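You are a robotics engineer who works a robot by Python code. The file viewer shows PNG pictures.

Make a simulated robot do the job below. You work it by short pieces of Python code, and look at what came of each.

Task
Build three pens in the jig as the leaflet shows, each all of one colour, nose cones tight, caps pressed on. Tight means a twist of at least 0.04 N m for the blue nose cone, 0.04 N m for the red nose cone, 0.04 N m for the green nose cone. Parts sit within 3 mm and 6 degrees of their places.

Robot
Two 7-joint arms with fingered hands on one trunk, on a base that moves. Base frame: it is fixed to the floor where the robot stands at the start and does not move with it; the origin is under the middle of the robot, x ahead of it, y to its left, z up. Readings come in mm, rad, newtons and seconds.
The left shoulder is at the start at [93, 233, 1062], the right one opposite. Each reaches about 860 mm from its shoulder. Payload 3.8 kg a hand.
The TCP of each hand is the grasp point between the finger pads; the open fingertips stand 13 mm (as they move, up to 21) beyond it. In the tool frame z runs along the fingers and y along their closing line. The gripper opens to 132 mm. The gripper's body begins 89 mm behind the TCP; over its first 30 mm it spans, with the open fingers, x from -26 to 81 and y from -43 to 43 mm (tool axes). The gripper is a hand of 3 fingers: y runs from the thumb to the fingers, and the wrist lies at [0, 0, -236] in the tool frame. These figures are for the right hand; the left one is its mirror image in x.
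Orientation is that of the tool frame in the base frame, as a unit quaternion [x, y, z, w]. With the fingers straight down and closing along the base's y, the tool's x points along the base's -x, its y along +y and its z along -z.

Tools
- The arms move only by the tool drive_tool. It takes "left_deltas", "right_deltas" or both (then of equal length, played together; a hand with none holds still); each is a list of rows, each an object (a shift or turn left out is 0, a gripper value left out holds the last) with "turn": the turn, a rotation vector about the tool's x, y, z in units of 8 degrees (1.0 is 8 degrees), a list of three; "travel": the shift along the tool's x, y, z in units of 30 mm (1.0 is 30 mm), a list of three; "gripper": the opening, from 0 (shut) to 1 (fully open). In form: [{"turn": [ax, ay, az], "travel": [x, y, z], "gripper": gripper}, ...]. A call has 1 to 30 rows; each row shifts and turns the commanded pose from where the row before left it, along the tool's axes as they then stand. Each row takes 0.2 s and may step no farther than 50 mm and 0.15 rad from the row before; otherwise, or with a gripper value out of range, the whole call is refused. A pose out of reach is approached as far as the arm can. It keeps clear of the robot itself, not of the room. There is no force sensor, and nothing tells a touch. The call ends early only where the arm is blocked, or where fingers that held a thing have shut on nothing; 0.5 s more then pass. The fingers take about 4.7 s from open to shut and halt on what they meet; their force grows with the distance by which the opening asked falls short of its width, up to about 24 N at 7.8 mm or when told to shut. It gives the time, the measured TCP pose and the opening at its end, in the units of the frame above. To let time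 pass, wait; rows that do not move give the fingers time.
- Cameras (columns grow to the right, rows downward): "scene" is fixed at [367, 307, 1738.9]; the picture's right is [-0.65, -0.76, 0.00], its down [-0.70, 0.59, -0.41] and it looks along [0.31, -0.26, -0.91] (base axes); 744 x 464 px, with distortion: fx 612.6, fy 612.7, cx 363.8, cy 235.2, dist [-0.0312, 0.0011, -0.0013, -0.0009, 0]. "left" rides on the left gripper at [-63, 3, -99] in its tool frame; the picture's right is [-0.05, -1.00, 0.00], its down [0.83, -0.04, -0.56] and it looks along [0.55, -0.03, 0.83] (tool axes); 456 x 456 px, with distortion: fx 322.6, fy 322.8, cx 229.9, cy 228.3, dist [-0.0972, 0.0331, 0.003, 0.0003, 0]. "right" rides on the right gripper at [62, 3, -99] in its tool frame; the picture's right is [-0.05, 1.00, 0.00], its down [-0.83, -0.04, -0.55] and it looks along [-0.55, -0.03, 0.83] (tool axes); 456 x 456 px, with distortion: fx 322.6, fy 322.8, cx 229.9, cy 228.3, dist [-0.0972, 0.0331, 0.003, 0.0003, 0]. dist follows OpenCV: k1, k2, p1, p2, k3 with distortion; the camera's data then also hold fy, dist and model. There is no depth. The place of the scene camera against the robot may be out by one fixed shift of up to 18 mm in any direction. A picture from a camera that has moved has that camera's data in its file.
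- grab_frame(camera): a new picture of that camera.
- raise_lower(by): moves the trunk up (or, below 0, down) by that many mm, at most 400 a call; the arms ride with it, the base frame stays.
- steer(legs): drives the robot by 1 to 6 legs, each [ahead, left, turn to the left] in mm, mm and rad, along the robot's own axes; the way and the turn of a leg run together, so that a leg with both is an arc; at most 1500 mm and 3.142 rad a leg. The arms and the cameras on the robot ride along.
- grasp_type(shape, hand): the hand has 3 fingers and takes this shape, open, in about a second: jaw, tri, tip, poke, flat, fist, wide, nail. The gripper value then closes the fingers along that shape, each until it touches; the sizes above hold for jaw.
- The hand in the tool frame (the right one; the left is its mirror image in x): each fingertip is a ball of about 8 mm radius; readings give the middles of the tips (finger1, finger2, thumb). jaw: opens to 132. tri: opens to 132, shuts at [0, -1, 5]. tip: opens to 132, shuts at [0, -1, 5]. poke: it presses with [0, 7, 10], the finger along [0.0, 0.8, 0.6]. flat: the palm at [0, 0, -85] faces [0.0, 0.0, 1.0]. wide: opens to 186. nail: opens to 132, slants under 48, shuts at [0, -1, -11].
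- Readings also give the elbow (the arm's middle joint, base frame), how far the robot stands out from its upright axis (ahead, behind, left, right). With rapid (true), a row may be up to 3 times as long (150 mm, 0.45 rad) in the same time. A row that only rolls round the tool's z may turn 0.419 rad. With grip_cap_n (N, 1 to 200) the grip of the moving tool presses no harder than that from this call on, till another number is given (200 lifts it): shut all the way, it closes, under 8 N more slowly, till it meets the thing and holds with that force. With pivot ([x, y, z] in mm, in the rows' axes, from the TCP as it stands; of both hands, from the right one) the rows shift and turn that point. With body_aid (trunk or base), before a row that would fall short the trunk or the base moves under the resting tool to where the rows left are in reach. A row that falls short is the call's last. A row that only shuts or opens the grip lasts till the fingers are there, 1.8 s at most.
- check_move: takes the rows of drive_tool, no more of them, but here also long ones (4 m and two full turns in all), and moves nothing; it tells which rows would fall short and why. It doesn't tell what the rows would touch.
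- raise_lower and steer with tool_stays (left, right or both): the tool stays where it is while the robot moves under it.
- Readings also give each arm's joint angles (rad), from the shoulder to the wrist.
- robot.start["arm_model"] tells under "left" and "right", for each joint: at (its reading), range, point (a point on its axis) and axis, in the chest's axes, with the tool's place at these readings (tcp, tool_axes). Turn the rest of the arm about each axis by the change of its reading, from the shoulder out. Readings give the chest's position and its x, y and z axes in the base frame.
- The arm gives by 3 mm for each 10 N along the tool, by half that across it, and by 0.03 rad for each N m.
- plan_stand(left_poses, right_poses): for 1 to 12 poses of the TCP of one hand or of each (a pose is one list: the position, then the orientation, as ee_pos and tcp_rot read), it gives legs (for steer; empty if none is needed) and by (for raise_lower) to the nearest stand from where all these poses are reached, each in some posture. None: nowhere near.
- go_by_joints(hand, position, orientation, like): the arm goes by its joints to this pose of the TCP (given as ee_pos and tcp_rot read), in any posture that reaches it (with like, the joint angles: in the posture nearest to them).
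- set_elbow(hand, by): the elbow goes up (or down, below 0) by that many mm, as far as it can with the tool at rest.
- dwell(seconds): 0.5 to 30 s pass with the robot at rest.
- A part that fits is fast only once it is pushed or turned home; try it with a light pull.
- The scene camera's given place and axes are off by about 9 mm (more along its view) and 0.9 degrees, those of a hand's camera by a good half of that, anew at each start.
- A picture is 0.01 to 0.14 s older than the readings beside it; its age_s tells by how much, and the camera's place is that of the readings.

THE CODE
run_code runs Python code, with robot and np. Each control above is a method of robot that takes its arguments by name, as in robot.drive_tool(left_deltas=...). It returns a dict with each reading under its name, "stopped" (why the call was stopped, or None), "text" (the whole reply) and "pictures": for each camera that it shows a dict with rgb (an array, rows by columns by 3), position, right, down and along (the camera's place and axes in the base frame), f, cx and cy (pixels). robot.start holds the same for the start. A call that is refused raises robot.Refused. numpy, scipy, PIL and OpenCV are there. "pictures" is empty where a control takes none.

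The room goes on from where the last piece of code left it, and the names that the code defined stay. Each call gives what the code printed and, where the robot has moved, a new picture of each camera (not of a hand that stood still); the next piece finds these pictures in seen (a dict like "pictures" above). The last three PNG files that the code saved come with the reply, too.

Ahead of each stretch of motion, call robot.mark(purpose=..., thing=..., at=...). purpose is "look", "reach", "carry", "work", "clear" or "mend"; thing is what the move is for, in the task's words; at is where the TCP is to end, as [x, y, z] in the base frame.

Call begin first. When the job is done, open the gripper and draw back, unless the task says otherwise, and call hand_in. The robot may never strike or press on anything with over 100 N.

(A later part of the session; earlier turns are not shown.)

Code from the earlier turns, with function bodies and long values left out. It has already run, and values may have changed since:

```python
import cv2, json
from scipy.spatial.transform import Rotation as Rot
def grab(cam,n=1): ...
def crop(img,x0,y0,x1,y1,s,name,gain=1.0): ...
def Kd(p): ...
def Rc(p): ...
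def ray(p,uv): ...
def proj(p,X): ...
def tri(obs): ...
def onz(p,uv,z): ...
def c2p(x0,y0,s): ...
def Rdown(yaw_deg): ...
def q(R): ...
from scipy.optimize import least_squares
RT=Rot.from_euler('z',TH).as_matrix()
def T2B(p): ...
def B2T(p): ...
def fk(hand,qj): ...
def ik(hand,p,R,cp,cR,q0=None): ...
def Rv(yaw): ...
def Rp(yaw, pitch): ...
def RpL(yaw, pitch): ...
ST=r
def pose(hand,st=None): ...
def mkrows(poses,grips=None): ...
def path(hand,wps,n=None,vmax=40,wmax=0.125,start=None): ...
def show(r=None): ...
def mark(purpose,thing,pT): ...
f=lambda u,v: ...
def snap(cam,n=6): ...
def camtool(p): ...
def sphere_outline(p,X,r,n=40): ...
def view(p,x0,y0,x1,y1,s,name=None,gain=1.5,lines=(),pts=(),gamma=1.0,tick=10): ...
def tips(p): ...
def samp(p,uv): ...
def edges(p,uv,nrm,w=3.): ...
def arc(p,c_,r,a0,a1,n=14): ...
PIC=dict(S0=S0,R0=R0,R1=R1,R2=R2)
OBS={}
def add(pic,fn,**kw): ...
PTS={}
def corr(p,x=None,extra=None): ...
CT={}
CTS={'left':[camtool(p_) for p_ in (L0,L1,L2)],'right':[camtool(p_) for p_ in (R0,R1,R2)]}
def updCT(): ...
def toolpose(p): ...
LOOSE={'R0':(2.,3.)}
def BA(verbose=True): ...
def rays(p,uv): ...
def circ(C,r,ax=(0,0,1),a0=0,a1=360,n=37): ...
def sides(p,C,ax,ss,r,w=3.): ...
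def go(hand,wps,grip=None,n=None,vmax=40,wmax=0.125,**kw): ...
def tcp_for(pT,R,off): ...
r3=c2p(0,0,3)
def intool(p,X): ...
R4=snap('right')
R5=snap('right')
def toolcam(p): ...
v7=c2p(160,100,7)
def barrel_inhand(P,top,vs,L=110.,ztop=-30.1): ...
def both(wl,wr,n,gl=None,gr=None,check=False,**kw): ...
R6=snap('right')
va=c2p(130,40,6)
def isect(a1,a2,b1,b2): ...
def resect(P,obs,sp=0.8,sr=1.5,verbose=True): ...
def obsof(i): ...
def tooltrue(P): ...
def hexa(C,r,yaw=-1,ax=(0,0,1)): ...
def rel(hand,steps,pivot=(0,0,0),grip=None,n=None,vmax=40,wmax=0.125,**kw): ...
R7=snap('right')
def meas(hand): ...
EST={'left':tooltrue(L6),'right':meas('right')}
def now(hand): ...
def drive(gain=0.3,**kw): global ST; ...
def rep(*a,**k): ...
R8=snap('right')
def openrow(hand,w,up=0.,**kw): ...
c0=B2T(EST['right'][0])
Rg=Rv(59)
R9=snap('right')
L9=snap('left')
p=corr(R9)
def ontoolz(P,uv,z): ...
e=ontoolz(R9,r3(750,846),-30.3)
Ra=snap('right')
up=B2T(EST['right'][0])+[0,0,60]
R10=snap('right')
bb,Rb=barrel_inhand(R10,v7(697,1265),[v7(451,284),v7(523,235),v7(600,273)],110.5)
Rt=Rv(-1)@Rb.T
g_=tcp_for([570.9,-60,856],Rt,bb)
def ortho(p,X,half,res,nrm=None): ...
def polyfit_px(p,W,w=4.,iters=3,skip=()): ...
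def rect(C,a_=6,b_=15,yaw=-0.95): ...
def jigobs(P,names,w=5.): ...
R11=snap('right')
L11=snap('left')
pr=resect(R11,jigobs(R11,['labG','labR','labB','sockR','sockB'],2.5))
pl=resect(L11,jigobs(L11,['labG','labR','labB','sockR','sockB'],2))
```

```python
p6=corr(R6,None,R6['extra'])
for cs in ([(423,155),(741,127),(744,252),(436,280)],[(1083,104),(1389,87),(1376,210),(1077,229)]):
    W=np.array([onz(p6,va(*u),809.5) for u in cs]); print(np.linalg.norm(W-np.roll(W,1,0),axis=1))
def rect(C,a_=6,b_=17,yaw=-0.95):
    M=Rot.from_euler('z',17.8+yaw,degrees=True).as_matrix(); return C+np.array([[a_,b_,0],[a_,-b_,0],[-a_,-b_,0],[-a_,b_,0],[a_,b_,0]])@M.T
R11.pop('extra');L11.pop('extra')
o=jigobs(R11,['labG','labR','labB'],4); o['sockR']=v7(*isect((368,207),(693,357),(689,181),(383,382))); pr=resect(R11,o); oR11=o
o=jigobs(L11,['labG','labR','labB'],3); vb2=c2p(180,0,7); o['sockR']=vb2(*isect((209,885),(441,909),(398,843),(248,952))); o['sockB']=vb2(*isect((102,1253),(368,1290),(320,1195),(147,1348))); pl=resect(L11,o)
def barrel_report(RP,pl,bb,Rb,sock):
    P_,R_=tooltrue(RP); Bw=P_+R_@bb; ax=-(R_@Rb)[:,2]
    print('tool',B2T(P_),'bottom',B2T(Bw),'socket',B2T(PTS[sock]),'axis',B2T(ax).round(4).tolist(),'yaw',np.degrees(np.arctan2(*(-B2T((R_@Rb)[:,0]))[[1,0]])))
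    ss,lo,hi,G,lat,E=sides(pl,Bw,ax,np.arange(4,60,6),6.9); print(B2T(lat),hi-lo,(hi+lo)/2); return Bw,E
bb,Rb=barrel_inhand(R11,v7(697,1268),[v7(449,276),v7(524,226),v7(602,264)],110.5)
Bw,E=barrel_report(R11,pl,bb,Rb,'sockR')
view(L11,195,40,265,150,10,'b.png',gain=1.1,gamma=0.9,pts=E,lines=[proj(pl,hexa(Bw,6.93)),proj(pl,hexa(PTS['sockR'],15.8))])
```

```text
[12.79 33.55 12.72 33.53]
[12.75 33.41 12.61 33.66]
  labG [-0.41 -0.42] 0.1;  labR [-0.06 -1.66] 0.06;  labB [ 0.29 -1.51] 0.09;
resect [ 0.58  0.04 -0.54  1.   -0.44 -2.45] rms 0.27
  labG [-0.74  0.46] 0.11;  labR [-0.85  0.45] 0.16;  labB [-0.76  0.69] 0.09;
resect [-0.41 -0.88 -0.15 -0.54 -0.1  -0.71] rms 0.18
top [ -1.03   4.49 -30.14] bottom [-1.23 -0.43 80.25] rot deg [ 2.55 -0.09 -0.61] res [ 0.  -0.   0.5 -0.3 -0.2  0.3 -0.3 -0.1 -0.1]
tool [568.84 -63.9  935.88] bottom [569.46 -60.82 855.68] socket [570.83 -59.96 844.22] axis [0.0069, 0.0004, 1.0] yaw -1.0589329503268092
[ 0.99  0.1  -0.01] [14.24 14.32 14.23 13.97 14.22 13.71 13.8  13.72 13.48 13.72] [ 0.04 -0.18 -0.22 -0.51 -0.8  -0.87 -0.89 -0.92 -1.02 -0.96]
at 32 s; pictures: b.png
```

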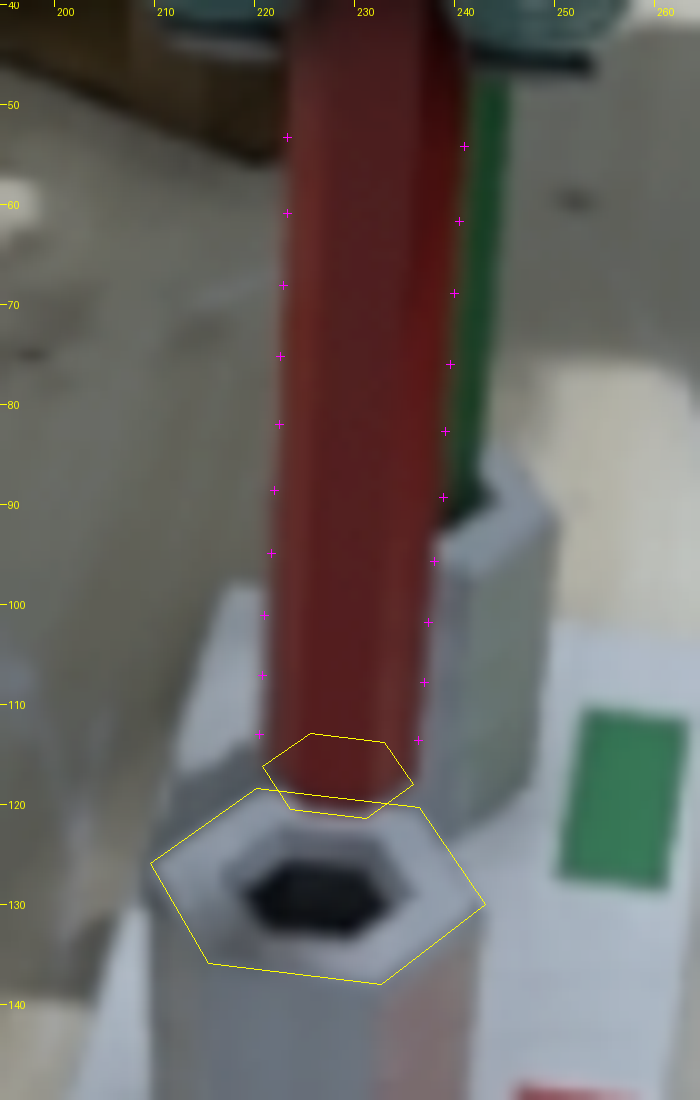

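```python
def rect(C,a_=6.35,b_=16.75,yaw=-0.95):
    M=Rot.from_euler('z',17.8+yaw,degrees=True).as_matrix(); return C+np.array([[a_,b_,0],[a_,-b_,0],[-a_,-b_,0],[-a_,b_,0],[a_,b_,0]])@M.T
PIC['R11']=R11; LOOSE['R11']=(0.8,1.5)
for k,v in {**jigobs(R11,['labG','labR','labB'],2),'sockR':oR11['sockR']}.items(): OBS[k]['R11']=tuple(v)
EST['right']=tooltrue(R11)
mark('carry','red barrel',B2T(EST['right'][0])+[2.3,0.85,-48])
rel('right',[([1.4,0.85,-7],[0,0.012,0]),([1.4,0.85,-48],None)],pivot=bb,vmax=7,gain=0)
R12=snap('right'); L12=snap('left')
view(R12,160,100,330,320,4,'a.png',gain=1.3,gamma=0.8)
view(L12,180,0,280,160,6,'b.png',gain=1.2,gamma=0.8)
```

```text
labG [ 0.04 -0.31] 0.2;  labR [-0.    0.07] 0.2;  labB [-0.2   0.46] 0.15;
NOTE ["right joints allow a turn about the tool's z of: [3.142, -2.793]"]
t=33.9 right cmd [571.2  -63.05 887.88] meas-cmd [-0.   -0.11  2.5 ] rot(mrad) [2.54 0.47 6.07] w=2.0 tips [[12.4, 6.7, 5.3], [-12.2, 7.5, 5.6], [-0.6, -8.9, 2.9]] stopped=None
at 34 s; pictures: scene, right, a.png, b.png
```

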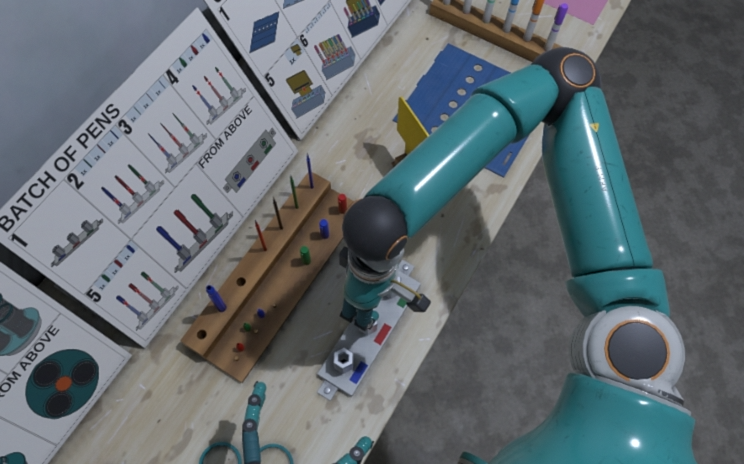

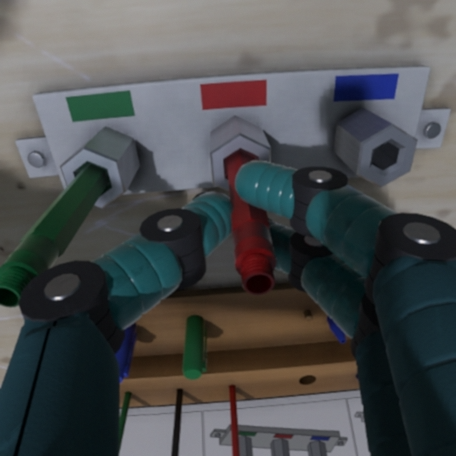

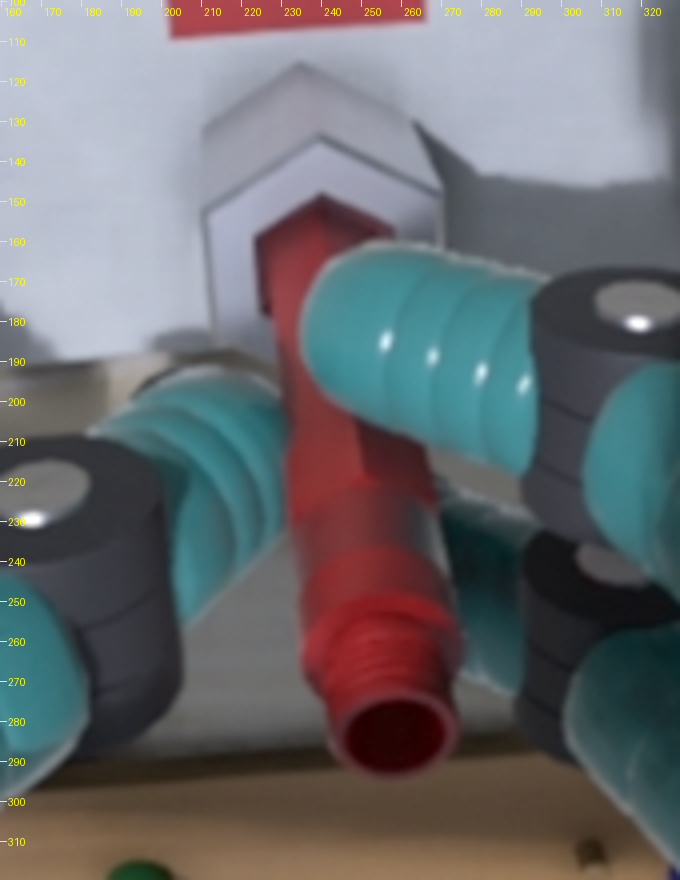

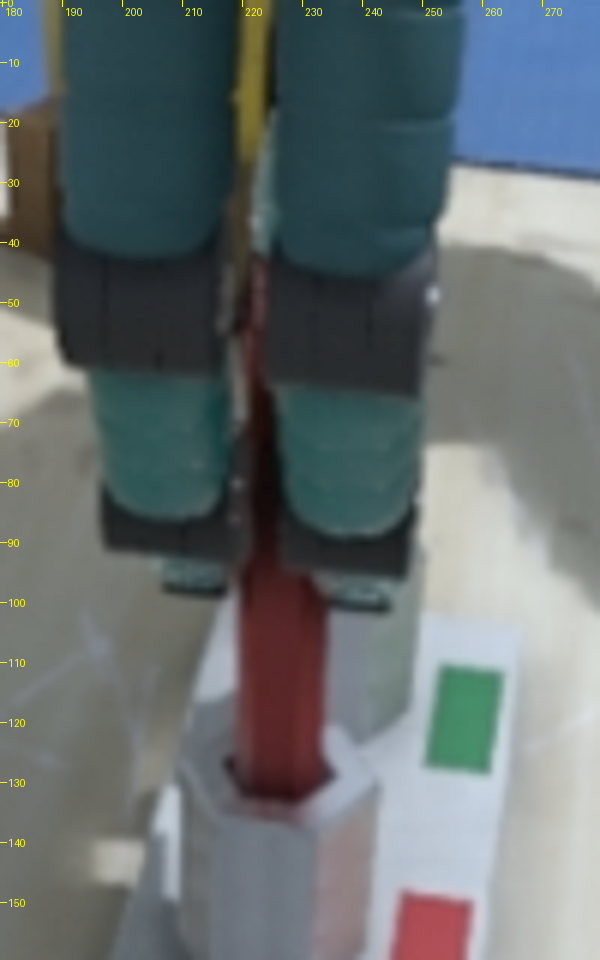

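```python
pr=resect(R12,jigobs(R12,['labG','labR','labB'],5)); P_,R_=tooltrue(R12); print(B2T(P_),B2T(EST['right'][0]),1000*B2T(Rot.from_matrix(R_@EST['right'][1].T).as_rotvec()))
def ontoolx(P,uv,x):
    o,v=ray(toolcam(P),uv); return o+v*(x-o[0])/v[0]
print('thumb mid joint shut',ontoolx(R12,(62,287),11),'edge',ontoolx(R12,(21,300),11),'open22',ontoolx(R9,r3(96,880),11))
print('finger mid joint shut',ontoolx(R12,(421,234),23),'distal',ontoolx(R12,(319,176),21),ontoolx(R12,(170,222),9))
PIC['R12']=R12; LOOSE['R12']=(0.8,1.5)
for k,v in jigobs(R12,['labG','labR','labB'],2).items(): OBS[k]['R12']=tuple(v)
```

```text
labG [1.74 0.51] 0.21;  labR [3.06 0.42] 0.2;  labB [3.01 0.54] 0.18;
resect [ 0.24 -1.27 -0.98 -0.19  0.08  0.01] rms 0.2
[572.15 -63.79 888.97] [571.2  -63.05 887.88] [3.23 2.07 6.1 ]
thumb mid joint shut [ 11.   -41.64 -42.58] edge [ 11.   -49.78 -46.39] open22 [ 11.   -48.3  -44.27]
finger mid joint shut [ 23.    35.63 -44.35] distal [ 21.    22.83 -12.23] [  9.   -20.97 -13.99]
  labG [0.01 0.04] 0.22;  labR [-0.12 -0.02] 0.2;  labB [-0.22  0.02] 0.17;
at 34 s; pictures: none, as the robot has not moved
```

```python
def openrow(hand,w,up=0.,**kw):
    P0,R0_=now(hand); rows=[]
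    if up: rows.append({'travel':[float(x) for x in R0_.T@np.array([0,0,up])/30]})
    rows.append({'gripper':w/132}); return drive(**{hand+'_deltas':rows},**kw)
c0=B2T(EST['right'][0])
mark('clear','red barrel',c0+[0,0,2])
openrow('right',20,2.)
c0=B2T(EST['right'][0]); Rg=Rv(59); g_=tcp_for([776.1,36.6,885],Rg,[-0.5,3.2,4.7])
mark('reach','blue barrel',g_)
go('right',[(c0+[0,0,45],None),(c0+[25,12,64],Rv(8)),(g_+[-25,-10,64],Rv(52)),(g_+[0,0,45],Rg),(g_,None)],vmax=28)
R13=snap('right'); L13=snap('left'); p=corr(R13)
view(R13,0,0,456,456,3,'a.png',gain=1.3,gamma=0.7,pts=proj(p,np.array(list(PTS.values()))),tick=20)
pl=resect(L13,jigobs(L13,['labG','labR','labB'],3))
view(L13,190,0,290,150,8,'b.png',gain=1.2,gamma=0.8,lines=[proj(pl,circ(np.r_[PTS[k][:2],920],4.25)) for k in ('sockG','sockR')])
```

```text
NOTE ["right joints allow a turn about the tool's z of: [3.142, -2.793]"]
t=35.2 right cmd [571.2  -63.05 889.88] meas-cmd [-0.07 -0.13  0.46] rot(mrad) [1.72 3.24 6.06] w=22.4 tips [[12.4, 19.1, 4.4], [-12.6, 18.4, 5.4], [-0.3, -19.6, 3.9]] stopped=None
NOTE ["right joints allow a turn about the tool's z of: [4.712, -1.222]"]
t=39.1 right cmd [778.59  34.52 889.7 ] meas-cmd [-0.64 -0.21  1.53] rot(mrad) [ 1.66 -1.09  6.22] w=21.9 tips [[11.9, 18.5, 5.2], [-11.9, 18.9, 4.8], [-0.3, -19.6, 3.9]] stopped=None
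  labG [-0.61  0.48] 0.11;  labR [-0.7   0.49] 0.1;  labB [-1.08  0.63] 0.2;
resect [-0.47 -0.6   0.25 -0.53  0.32  0.09] rms 0.09
at 39 s; pictures: scene, right, a.png, b.png
```

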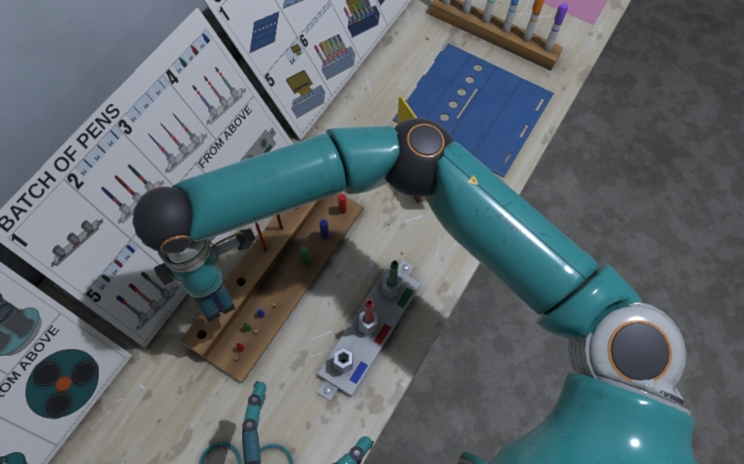

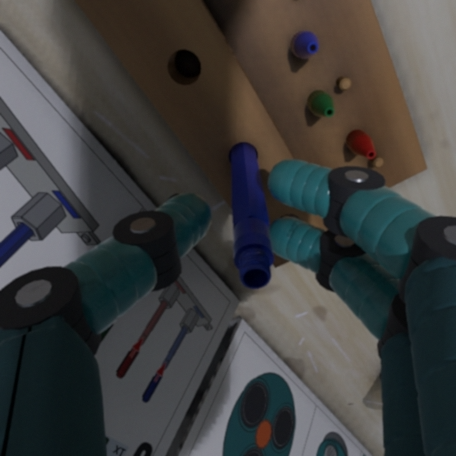

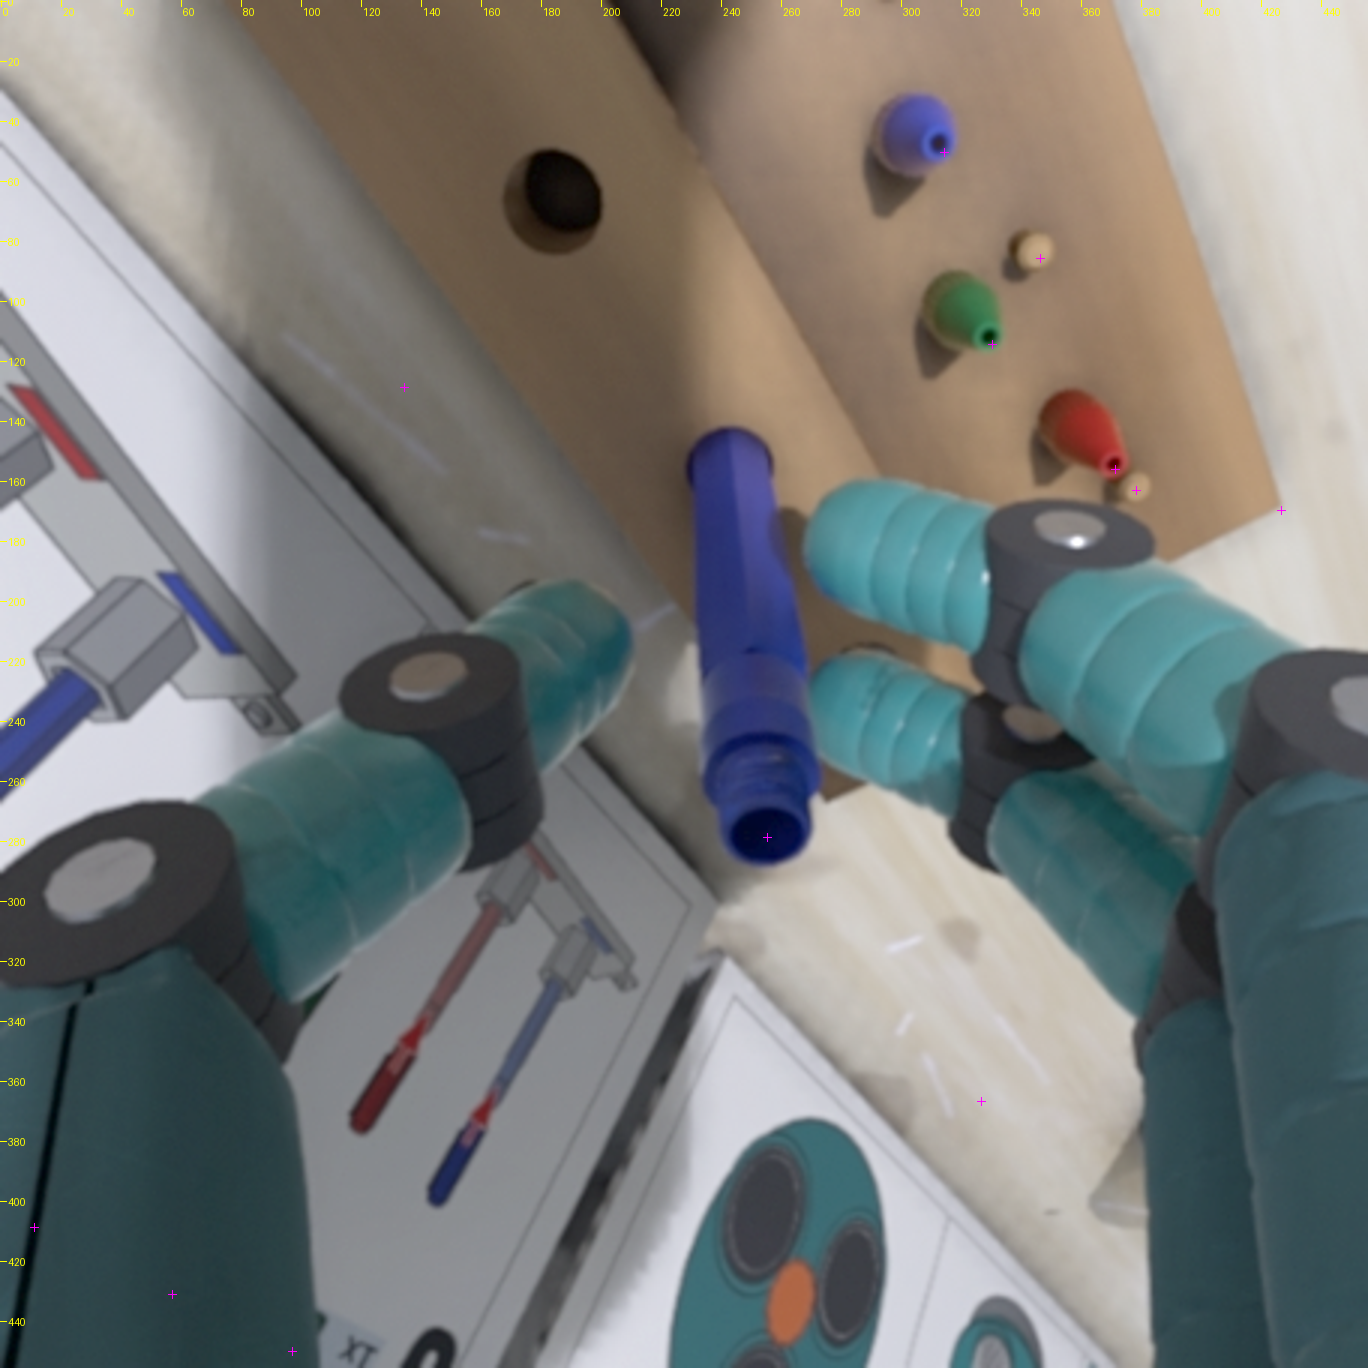

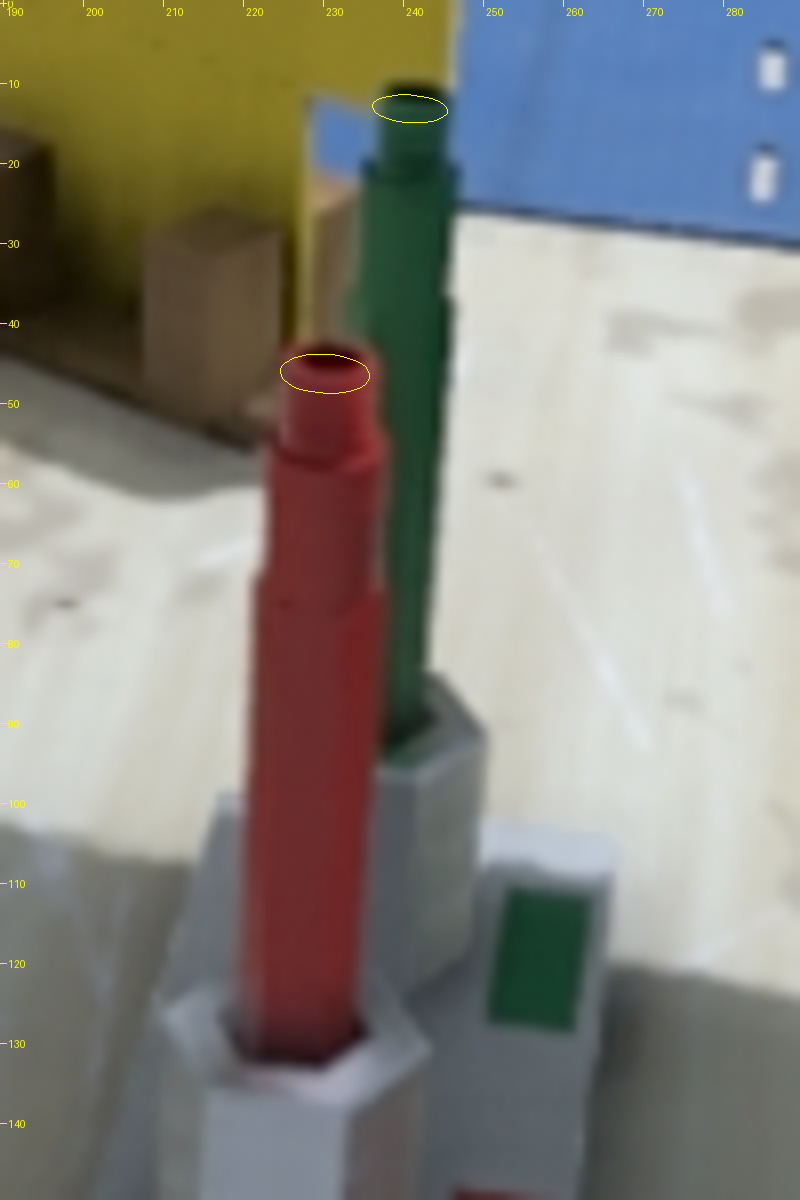

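```python
PIC['R13']=R13; LOOSE['R13']=(0.8,1.5)
add('R13',r3,barB=(767,833),coneB=(938,143),coneG=(989,336),coneR=(1114,463),peg2=(1036,250),peg3=(1135,487),rackL=(1280,506))
print(ontoolz(R13,r3(767,833),-29.7))
mark('reach','blue barrel',g_)
drive(right_deltas=[{'gripper':0}],grip_cap_n=8)
up=B2T(EST['right'][0])+[0,0,45]
Rb0=Rot.from_rotvec(np.radians([2.7,0.4,-0.5])).as_matrix(); Rt=Rv(-1)@Rb0.T; g_=tcp_for([572.2,10,857],Rt,[-0.3,-0.5,80.8])
mark('carry','blue barrel',g_)
print(ST['right_gripper_width'])
go('right',[(up,None),(up+[-30,-4,14],Rv(50)),(g_,Rt)],vmax=24)
R14=snap('right'); L14=snap('left')
pr=resect(R14,jigobs(R14,['labG','labR','labB'],4))
pl=resect(L14,jigobs(L14,['labG','labR','labB'],3))
view(R14,160,100,330,300,7,'a.png',gain=1.3,gamma=0.7,lines=[proj(pr,hexa(PTS['sockB'],15.65))])
view(L14,170,50,270,230,7,'b.png',gain=1.2,gamma=0.8,lines=[proj(pl,hexa(PTS['sockB'],15.65))])
```

```text
[ -0.13   3.48 -29.7 ]
NOTE ["right joints allow a turn about the tool's z of: [4.712, -1.222]"]
t=40.6 right cmd [778.39  34.46 890.16] meas-cmd [-0.44  0.08  1.18] rot(mrad) [ 2.65 -1.35  4.35] w=3.5 tips [[12.4, 8.2, 6.0], [-12.5, 6.6, 5.5], [-0.1, -10.0, 2.9]] stopped=None
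3.5
NOTE ["right joints allow a turn about the tool's z of: [3.142, -2.967]"]
t=44.1 right cmd [571.27   6.71 937.73] meas-cmd [ 0.86 -0.25 -0.32] rot(mrad) [-0.66  4.89  2.26] w=2.4 tips [[12.4, 8.2, 6.0], [-12.5, 6.6, 5.5], [-0.1, -10.0, 2.9]] stopped=None
  labG [-1.52  0.92] 0.11;  labR [-1.7   0.89] 0.2;  labB [-1.44  0.78] 0.2;
resect [-0.54  0.74 -0.36  0.53  0.45 -0.11] rms 0.07
  labG [-0.62  0.51] 0.11;  labR [-0.72  0.49] 0.1;  labB [-1.09  0.63] 0.2;
resect [-0.48 -0.59  0.26 -0.57  0.32  0.09] rms 0.09
at 44 s; pictures: scene, right, a.png, b.png
```

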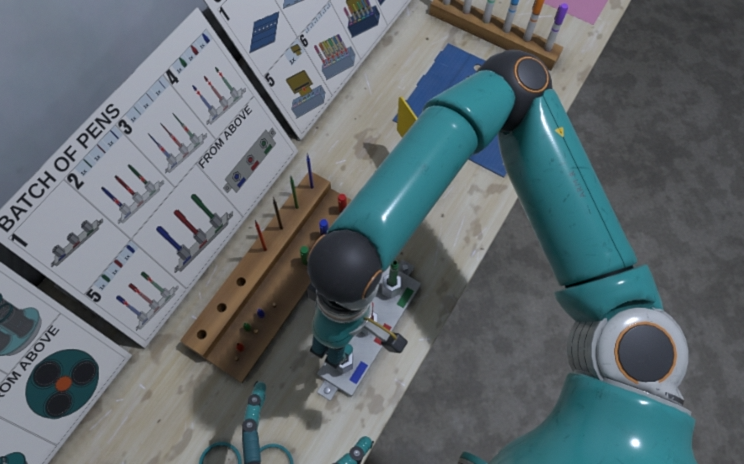

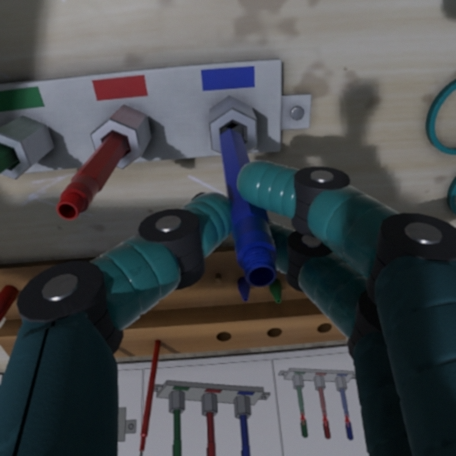

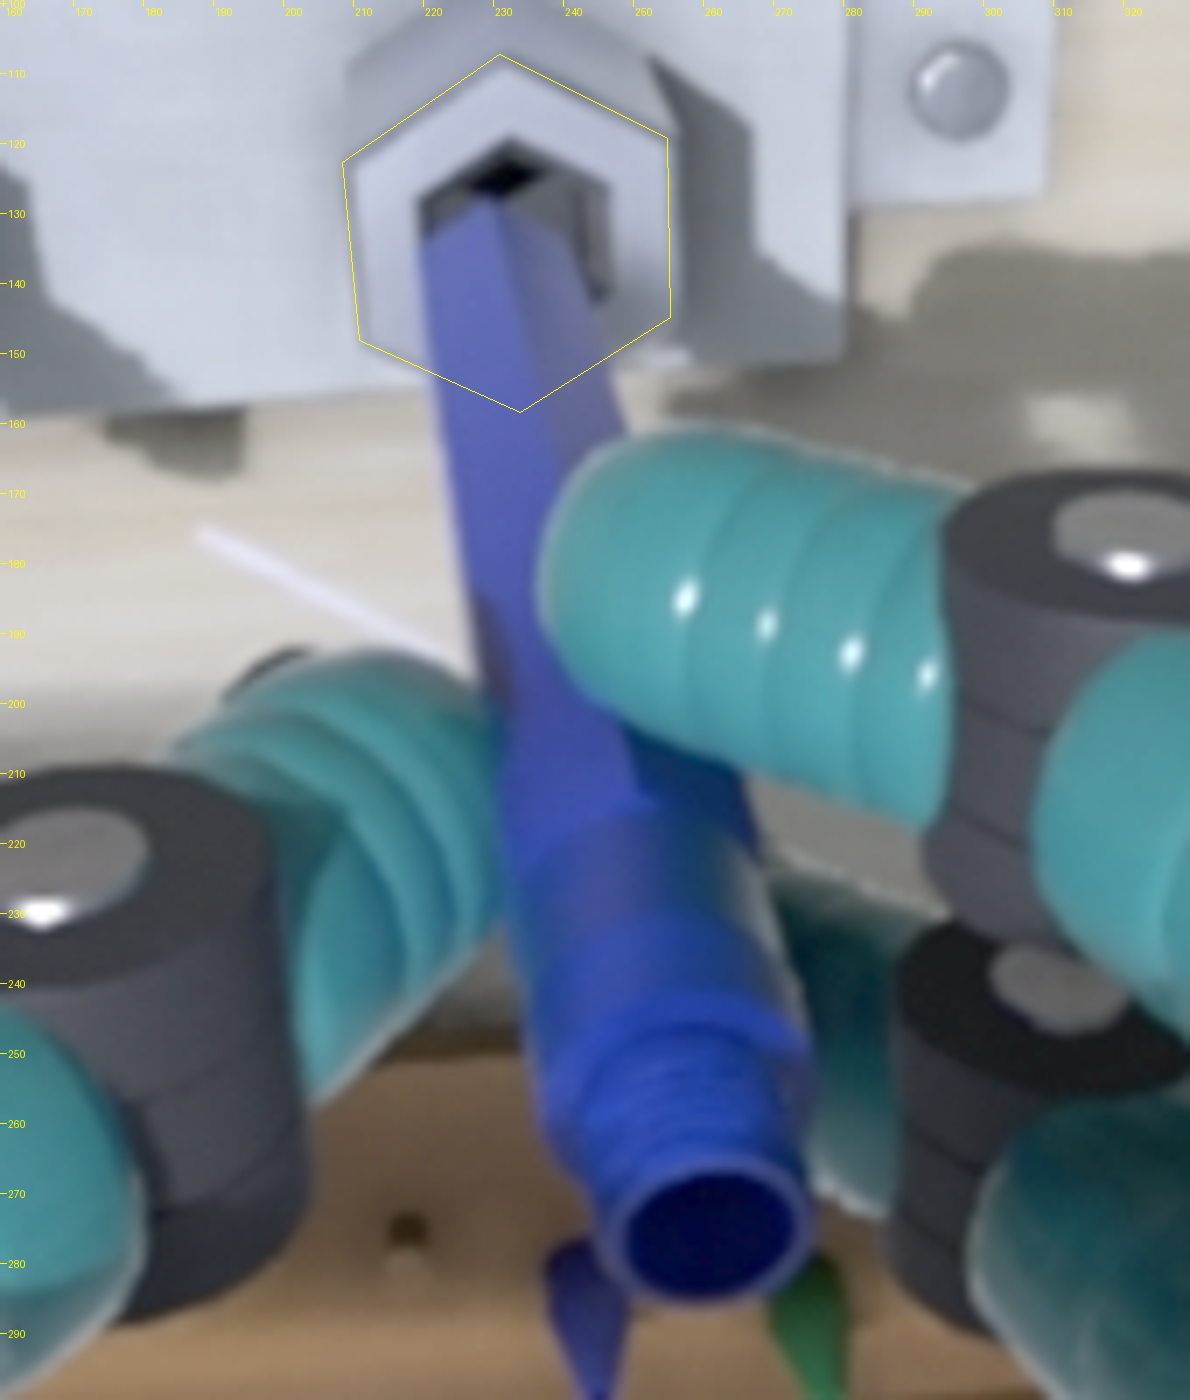

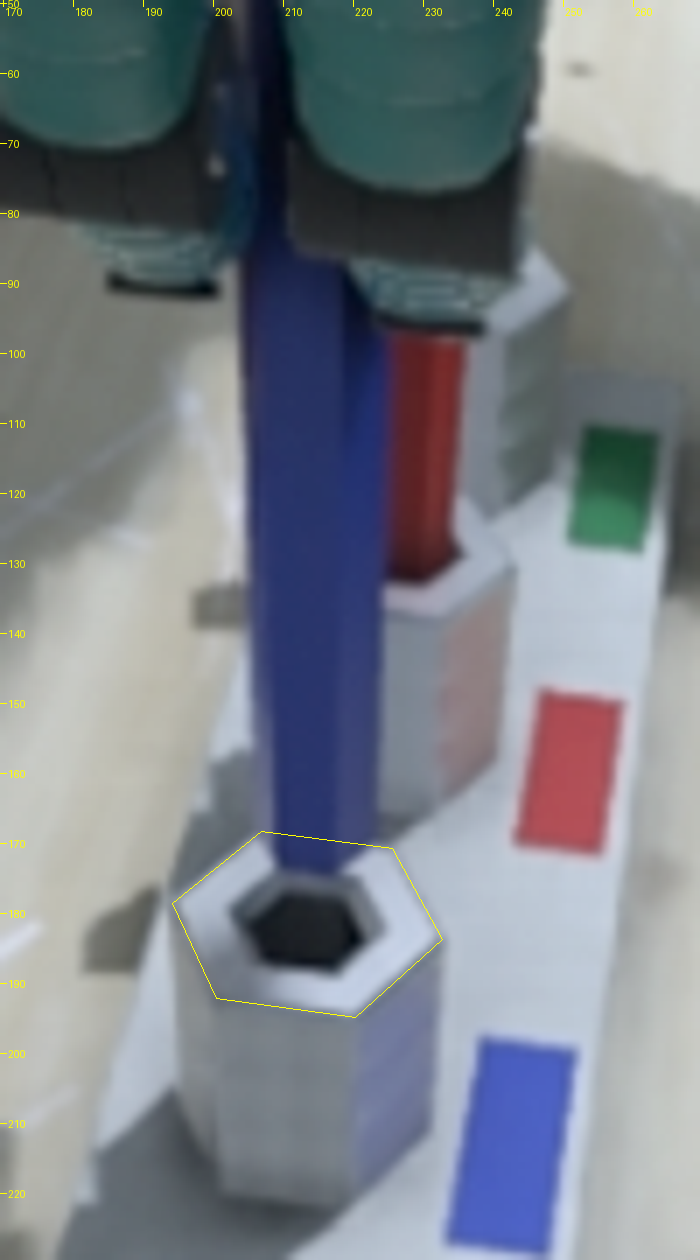

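```python
PIC['R14']=R14; LOOSE['R14']=(0.8,1.5)
for k,v in jigobs(R14,['labR','labB'],2).items(): OBS[k]['R14']=tuple(v)
add('R14',v7,sockB=isect((352,164),(678,318),(676,139),(369,341)),screwL=(959,90))
for P__ in (R9,R10,R11,R12,R13,R14,R7,R8,R5,R4): CTS['right'].append(camtool(P__))
print(np.std([x[0] for x in CTS['right']],0),CT['right'][0]); updCT(); print(CT['right'][0])
for i in ('R1','R2','R3','R6','L6'): LOOSE[i]=(0.8,1.5)
BA()
pr=resect(R14,obsof('R14'))
o=jigobs(L14,['labG','labR','labB'],3); vb3=c2p(170,50,7); o['sockB']=vb3(*isect((171,903),(438,939),(391,847),(218,998))); pl=resect(L14,o)
bb,Rb=barrel_inhand(R14,v7(709,1229),[v7(420,241),v7(490,194),v7(566,231)],110.5,-29)
Bw,E=barrel_report(R14,pl,bb,Rb,'sockB')
view(L14,180,80,250,200,10,'b.png',gain=1.1,gamma=0.9,pts=E,lines=[proj(pl,hexa(Bw,6.93)),proj(pl,hexa(PTS['sockB'],15.8))])
```

```text
labR [-0.14  0.03] 0.2;  labB [ 0. -0.] 0.2;
[1.31 0.91 0.71] [ 62.44   3.6  -98.38]
[ 62.14   3.49 -98.52]
scene [ 0.69  7.21  2.72 18.9  14.96 17.61] +- [2.61 2.43 1.49 2.61 2.8  1.81]
left [ 3.88 -0.67 -1.64 -4.59  0.96  1.11] +- [0.51 0.48 0.47 2.95 2.83 2.08]
right [-3.77 -0.58  4.12 -8.07  1.21  3.16] +- [0.25 0.25 0.41 1.64 1.72 1.71]
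S0 rms 0.19 [-0.    0.   -0.   -0.01 -0.01 -0.02] []
R0 rms 0.22 [-0.91 -0.05  1.53  0.13  1.46  1.69] []
R1 rms 0.23 [-0.36  0.42 -0.02 -0.74  1.25  0.4 ] []
R2 rms 0.18 [-0.44 -0.91 -0.14  0.66 -0.48  1.05] []
R3 rms 0.14 [ 0.1   0.49 -0.05 -0.14 -0.39 -0.23] []
R6 rms 0.15 [ 1.35 -0.04  0.41  0.9  -1.46 -1.47] []
L6 rms 0.17 [-0.31 -0.79  1.19 -0.42  0.29 -0.25] []
R9 rms 0.12 [ 0.    0.34 -0.32 -0.69 -0.9  -1.  ] []
R11 rms 0.08 [ 0.58 -0.03 -0.04  0.2  -0.41  0.24] []
R12 rms 0.04 [ 0.18 -1.2  -0.46 -0.75 -0.1  -0.13] []
R13 rms 0.12 [-0.24  1.05 -0.07  0.69  1.6  -0.44] []
R14 rms 0.08 [-0.33  0.42 -0.47  0.54  0.38 -0.06] []
tip r 7.97 dt [[-1.0, -0.1, -0.2], [0.8, -0.1, 0.4], [0.2, 0.2, 0.1], [-0.4, 0.3, -0.4], [0.3, 0.1, 0.1], [0.3, 0.2, 0.3], [-1.1, -0.2, -0.2], [0.2, -0.7, 0.2], [-0.3, 0.0, -0.2], [1.1, -0.1, -0.2], [-0.9, 0.2, 0.2], [-0.2, -0.1, -0.0]]
  screwR [ 568.92 -177.22  804.86]
  screwL [572.97  57.09 804.66]
  sockG [ 569.64 -129.75  844.04]
  sockR [570.55 -59.77 844.69]
  sockB [571.91  10.3  844.58]
  labG [ 543.11 -129.41  809.96]
  labR [544.34 -59.32 809.91]
  spot [ 586.83 -197.46  800.04]
  spot2 [643.54 -61.59 800.27]
  barG [776.12  86.53 920.97]
  barB [775.43  36.45 920.28]
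  barR [774.42 -13.48 920.35]
  peg1 [713.47 -12.42 814.7 ]
  peg2 [714.51  37.63 815.24]
  peg3 [715.35  87.58 815.71]
  coneG [729.41  39.97 832.62]
  coneR [720.21  70.99 832.59]
  coneB [723.81  10.65 833.07]
  capR [ 708.96 -211.66  855.66]
  capB [ 710.9  -157.19  856.11]
  capG [ 712.08 -102.4   855.89]
  refBb [ 771.25 -213.62  831.14]
  refGb [ 772.11 -168.41  831.1 ]
  refKb [ 772.74 -123.37  831.4 ]
  refRb [773.56 -78.1  831.54]
  refB [ 770.37 -213.4   938.21]
  refG [ 770.11 -168.05  938.61]
  refK [ 771.27 -123.27  937.52]
  refR [772.49 -78.57 938.59]
  faR [ 874.7  -190.2   864.26]
  faB [ 875.63 -152.35  864.37]
  icG [912.53 100.16 916.79]
  icR [911.42  72.95 917.3 ]
  icB [910.55  46.52 917.79]
  grid [915.29  36.   925.97]
  labB [545.56  10.81 810.16]
  rackL [689.64 112.49 808.77]
  spot3 [ 632.26 -231.85  799.63]
resect [-0.32  0.41 -0.51  0.61  0.41 -0.1 ] rms 0.07
  labG [-0.18  0.63] 0.12;  labR [-0.23  0.66] 0.1;  labB [-0.44  0.78] 0.17;
resect [-0.55 -1.14  0.51 -1.05  0.13  0.07] rms 0.07
top [ -0.1    5.01 -28.93] bottom [ 1.24 -2.94 81.28] rot deg [4.13 0.68 0.35] res [-0.  -0.  -1.   0.2  0.2 -0.2  0.8  0.   0.1]
tool [572.14   6.93 937.27] bottom [570.99   7.87 855.94] socket [571.91  10.3  844.58] axis [0.012, 0.0244, 0.9996] yaw -1.7401553864853339
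[ 0.99  0.16 -0.02] [11.43 11.4  13.64 13.5  13.37 13.38 13.79 13.59 13.6  13.66] [-0.72 -0.67  0.22  0.22  0.07  0.14 -0.07 -0.1  -0.16  0.  ]
at 44 s; pictures: b.png
```

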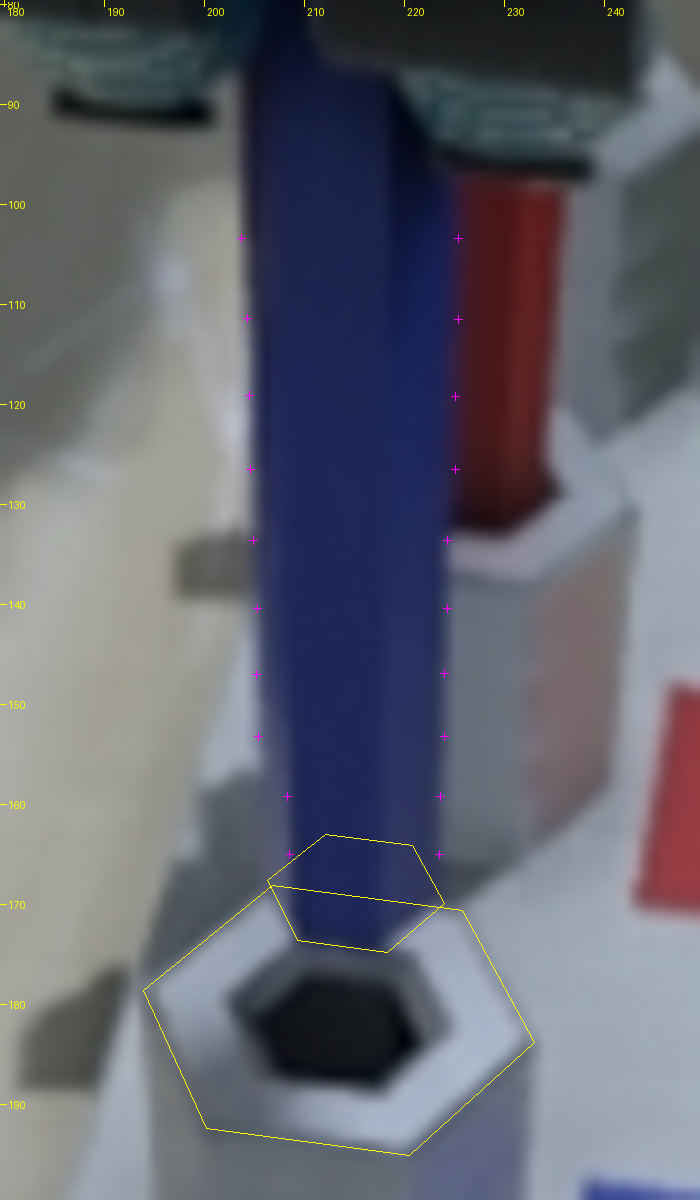

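```python
EST['right']=tooltrue(R14)
mark('carry','blue barrel',B2T(EST['right'][0])+[0.3,0.4,-48])
rel('right',[([0.6,2.4,-7],[0.0244,-0.004,0.012]),([0.6,2.4,-48],None)],pivot=bb,vmax=7,gain=0)
R15=snap('right'); L15=snap('left')
view(R15,160,100,330,320,4,'a.png',gain=1.3,gamma=0.8)
view(L15,170,50,270,230,5,'b.png',gain=1.2,gamma=0.8)
# refill's shape from the close view
p9=resect(R9,obsof('R9')); ax=PTS['refR']-PTS['refRb']; Lr=np.linalg.norm(ax); ax/=Lr
ss,lo,hi,G,lat,E=sides(p9,PTS['refR'],ax,-np.array([3,6,11,14,20,25,35,50,70,90]),np.array([.9,1.1,1.6,1.6,2.2,2.2,2.2,2.2,2.2,2.2])); print(hi-lo)
view(R9,0,15,180,100,8,'c.png',gain=1.3,gamma=0.8,pts=E,lines=[proj(p9,circ(PTS['refR']-ax*s_,r_,ax)) for s_,r_ in((7.5,1.6),(17,2.2))])
```

```text
NOTE ["right joints allow a turn about the tool's z of: [3.142, -2.967]"]
t=46.4 right cmd [572.44   7.36 889.22] meas-cmd [-0.65  0.55  3.28] rot(mrad) [-7.23 -5.62 -2.24] w=1.8 tips [[12.2, 6.6, 4.3], [-11.7, 6.3, 5.6], [0.6, -10.3, 4.1]] stopped=None
resect [-0.01  0.35 -0.31 -0.81 -0.98 -1.13] rms 0.11
[1.84 2.12 3.66 3.64 5.22 5.23 5.18 5.48 5.48 5.76]
at 46 s; pictures: scene, right, a.png, b.png, c.png
```

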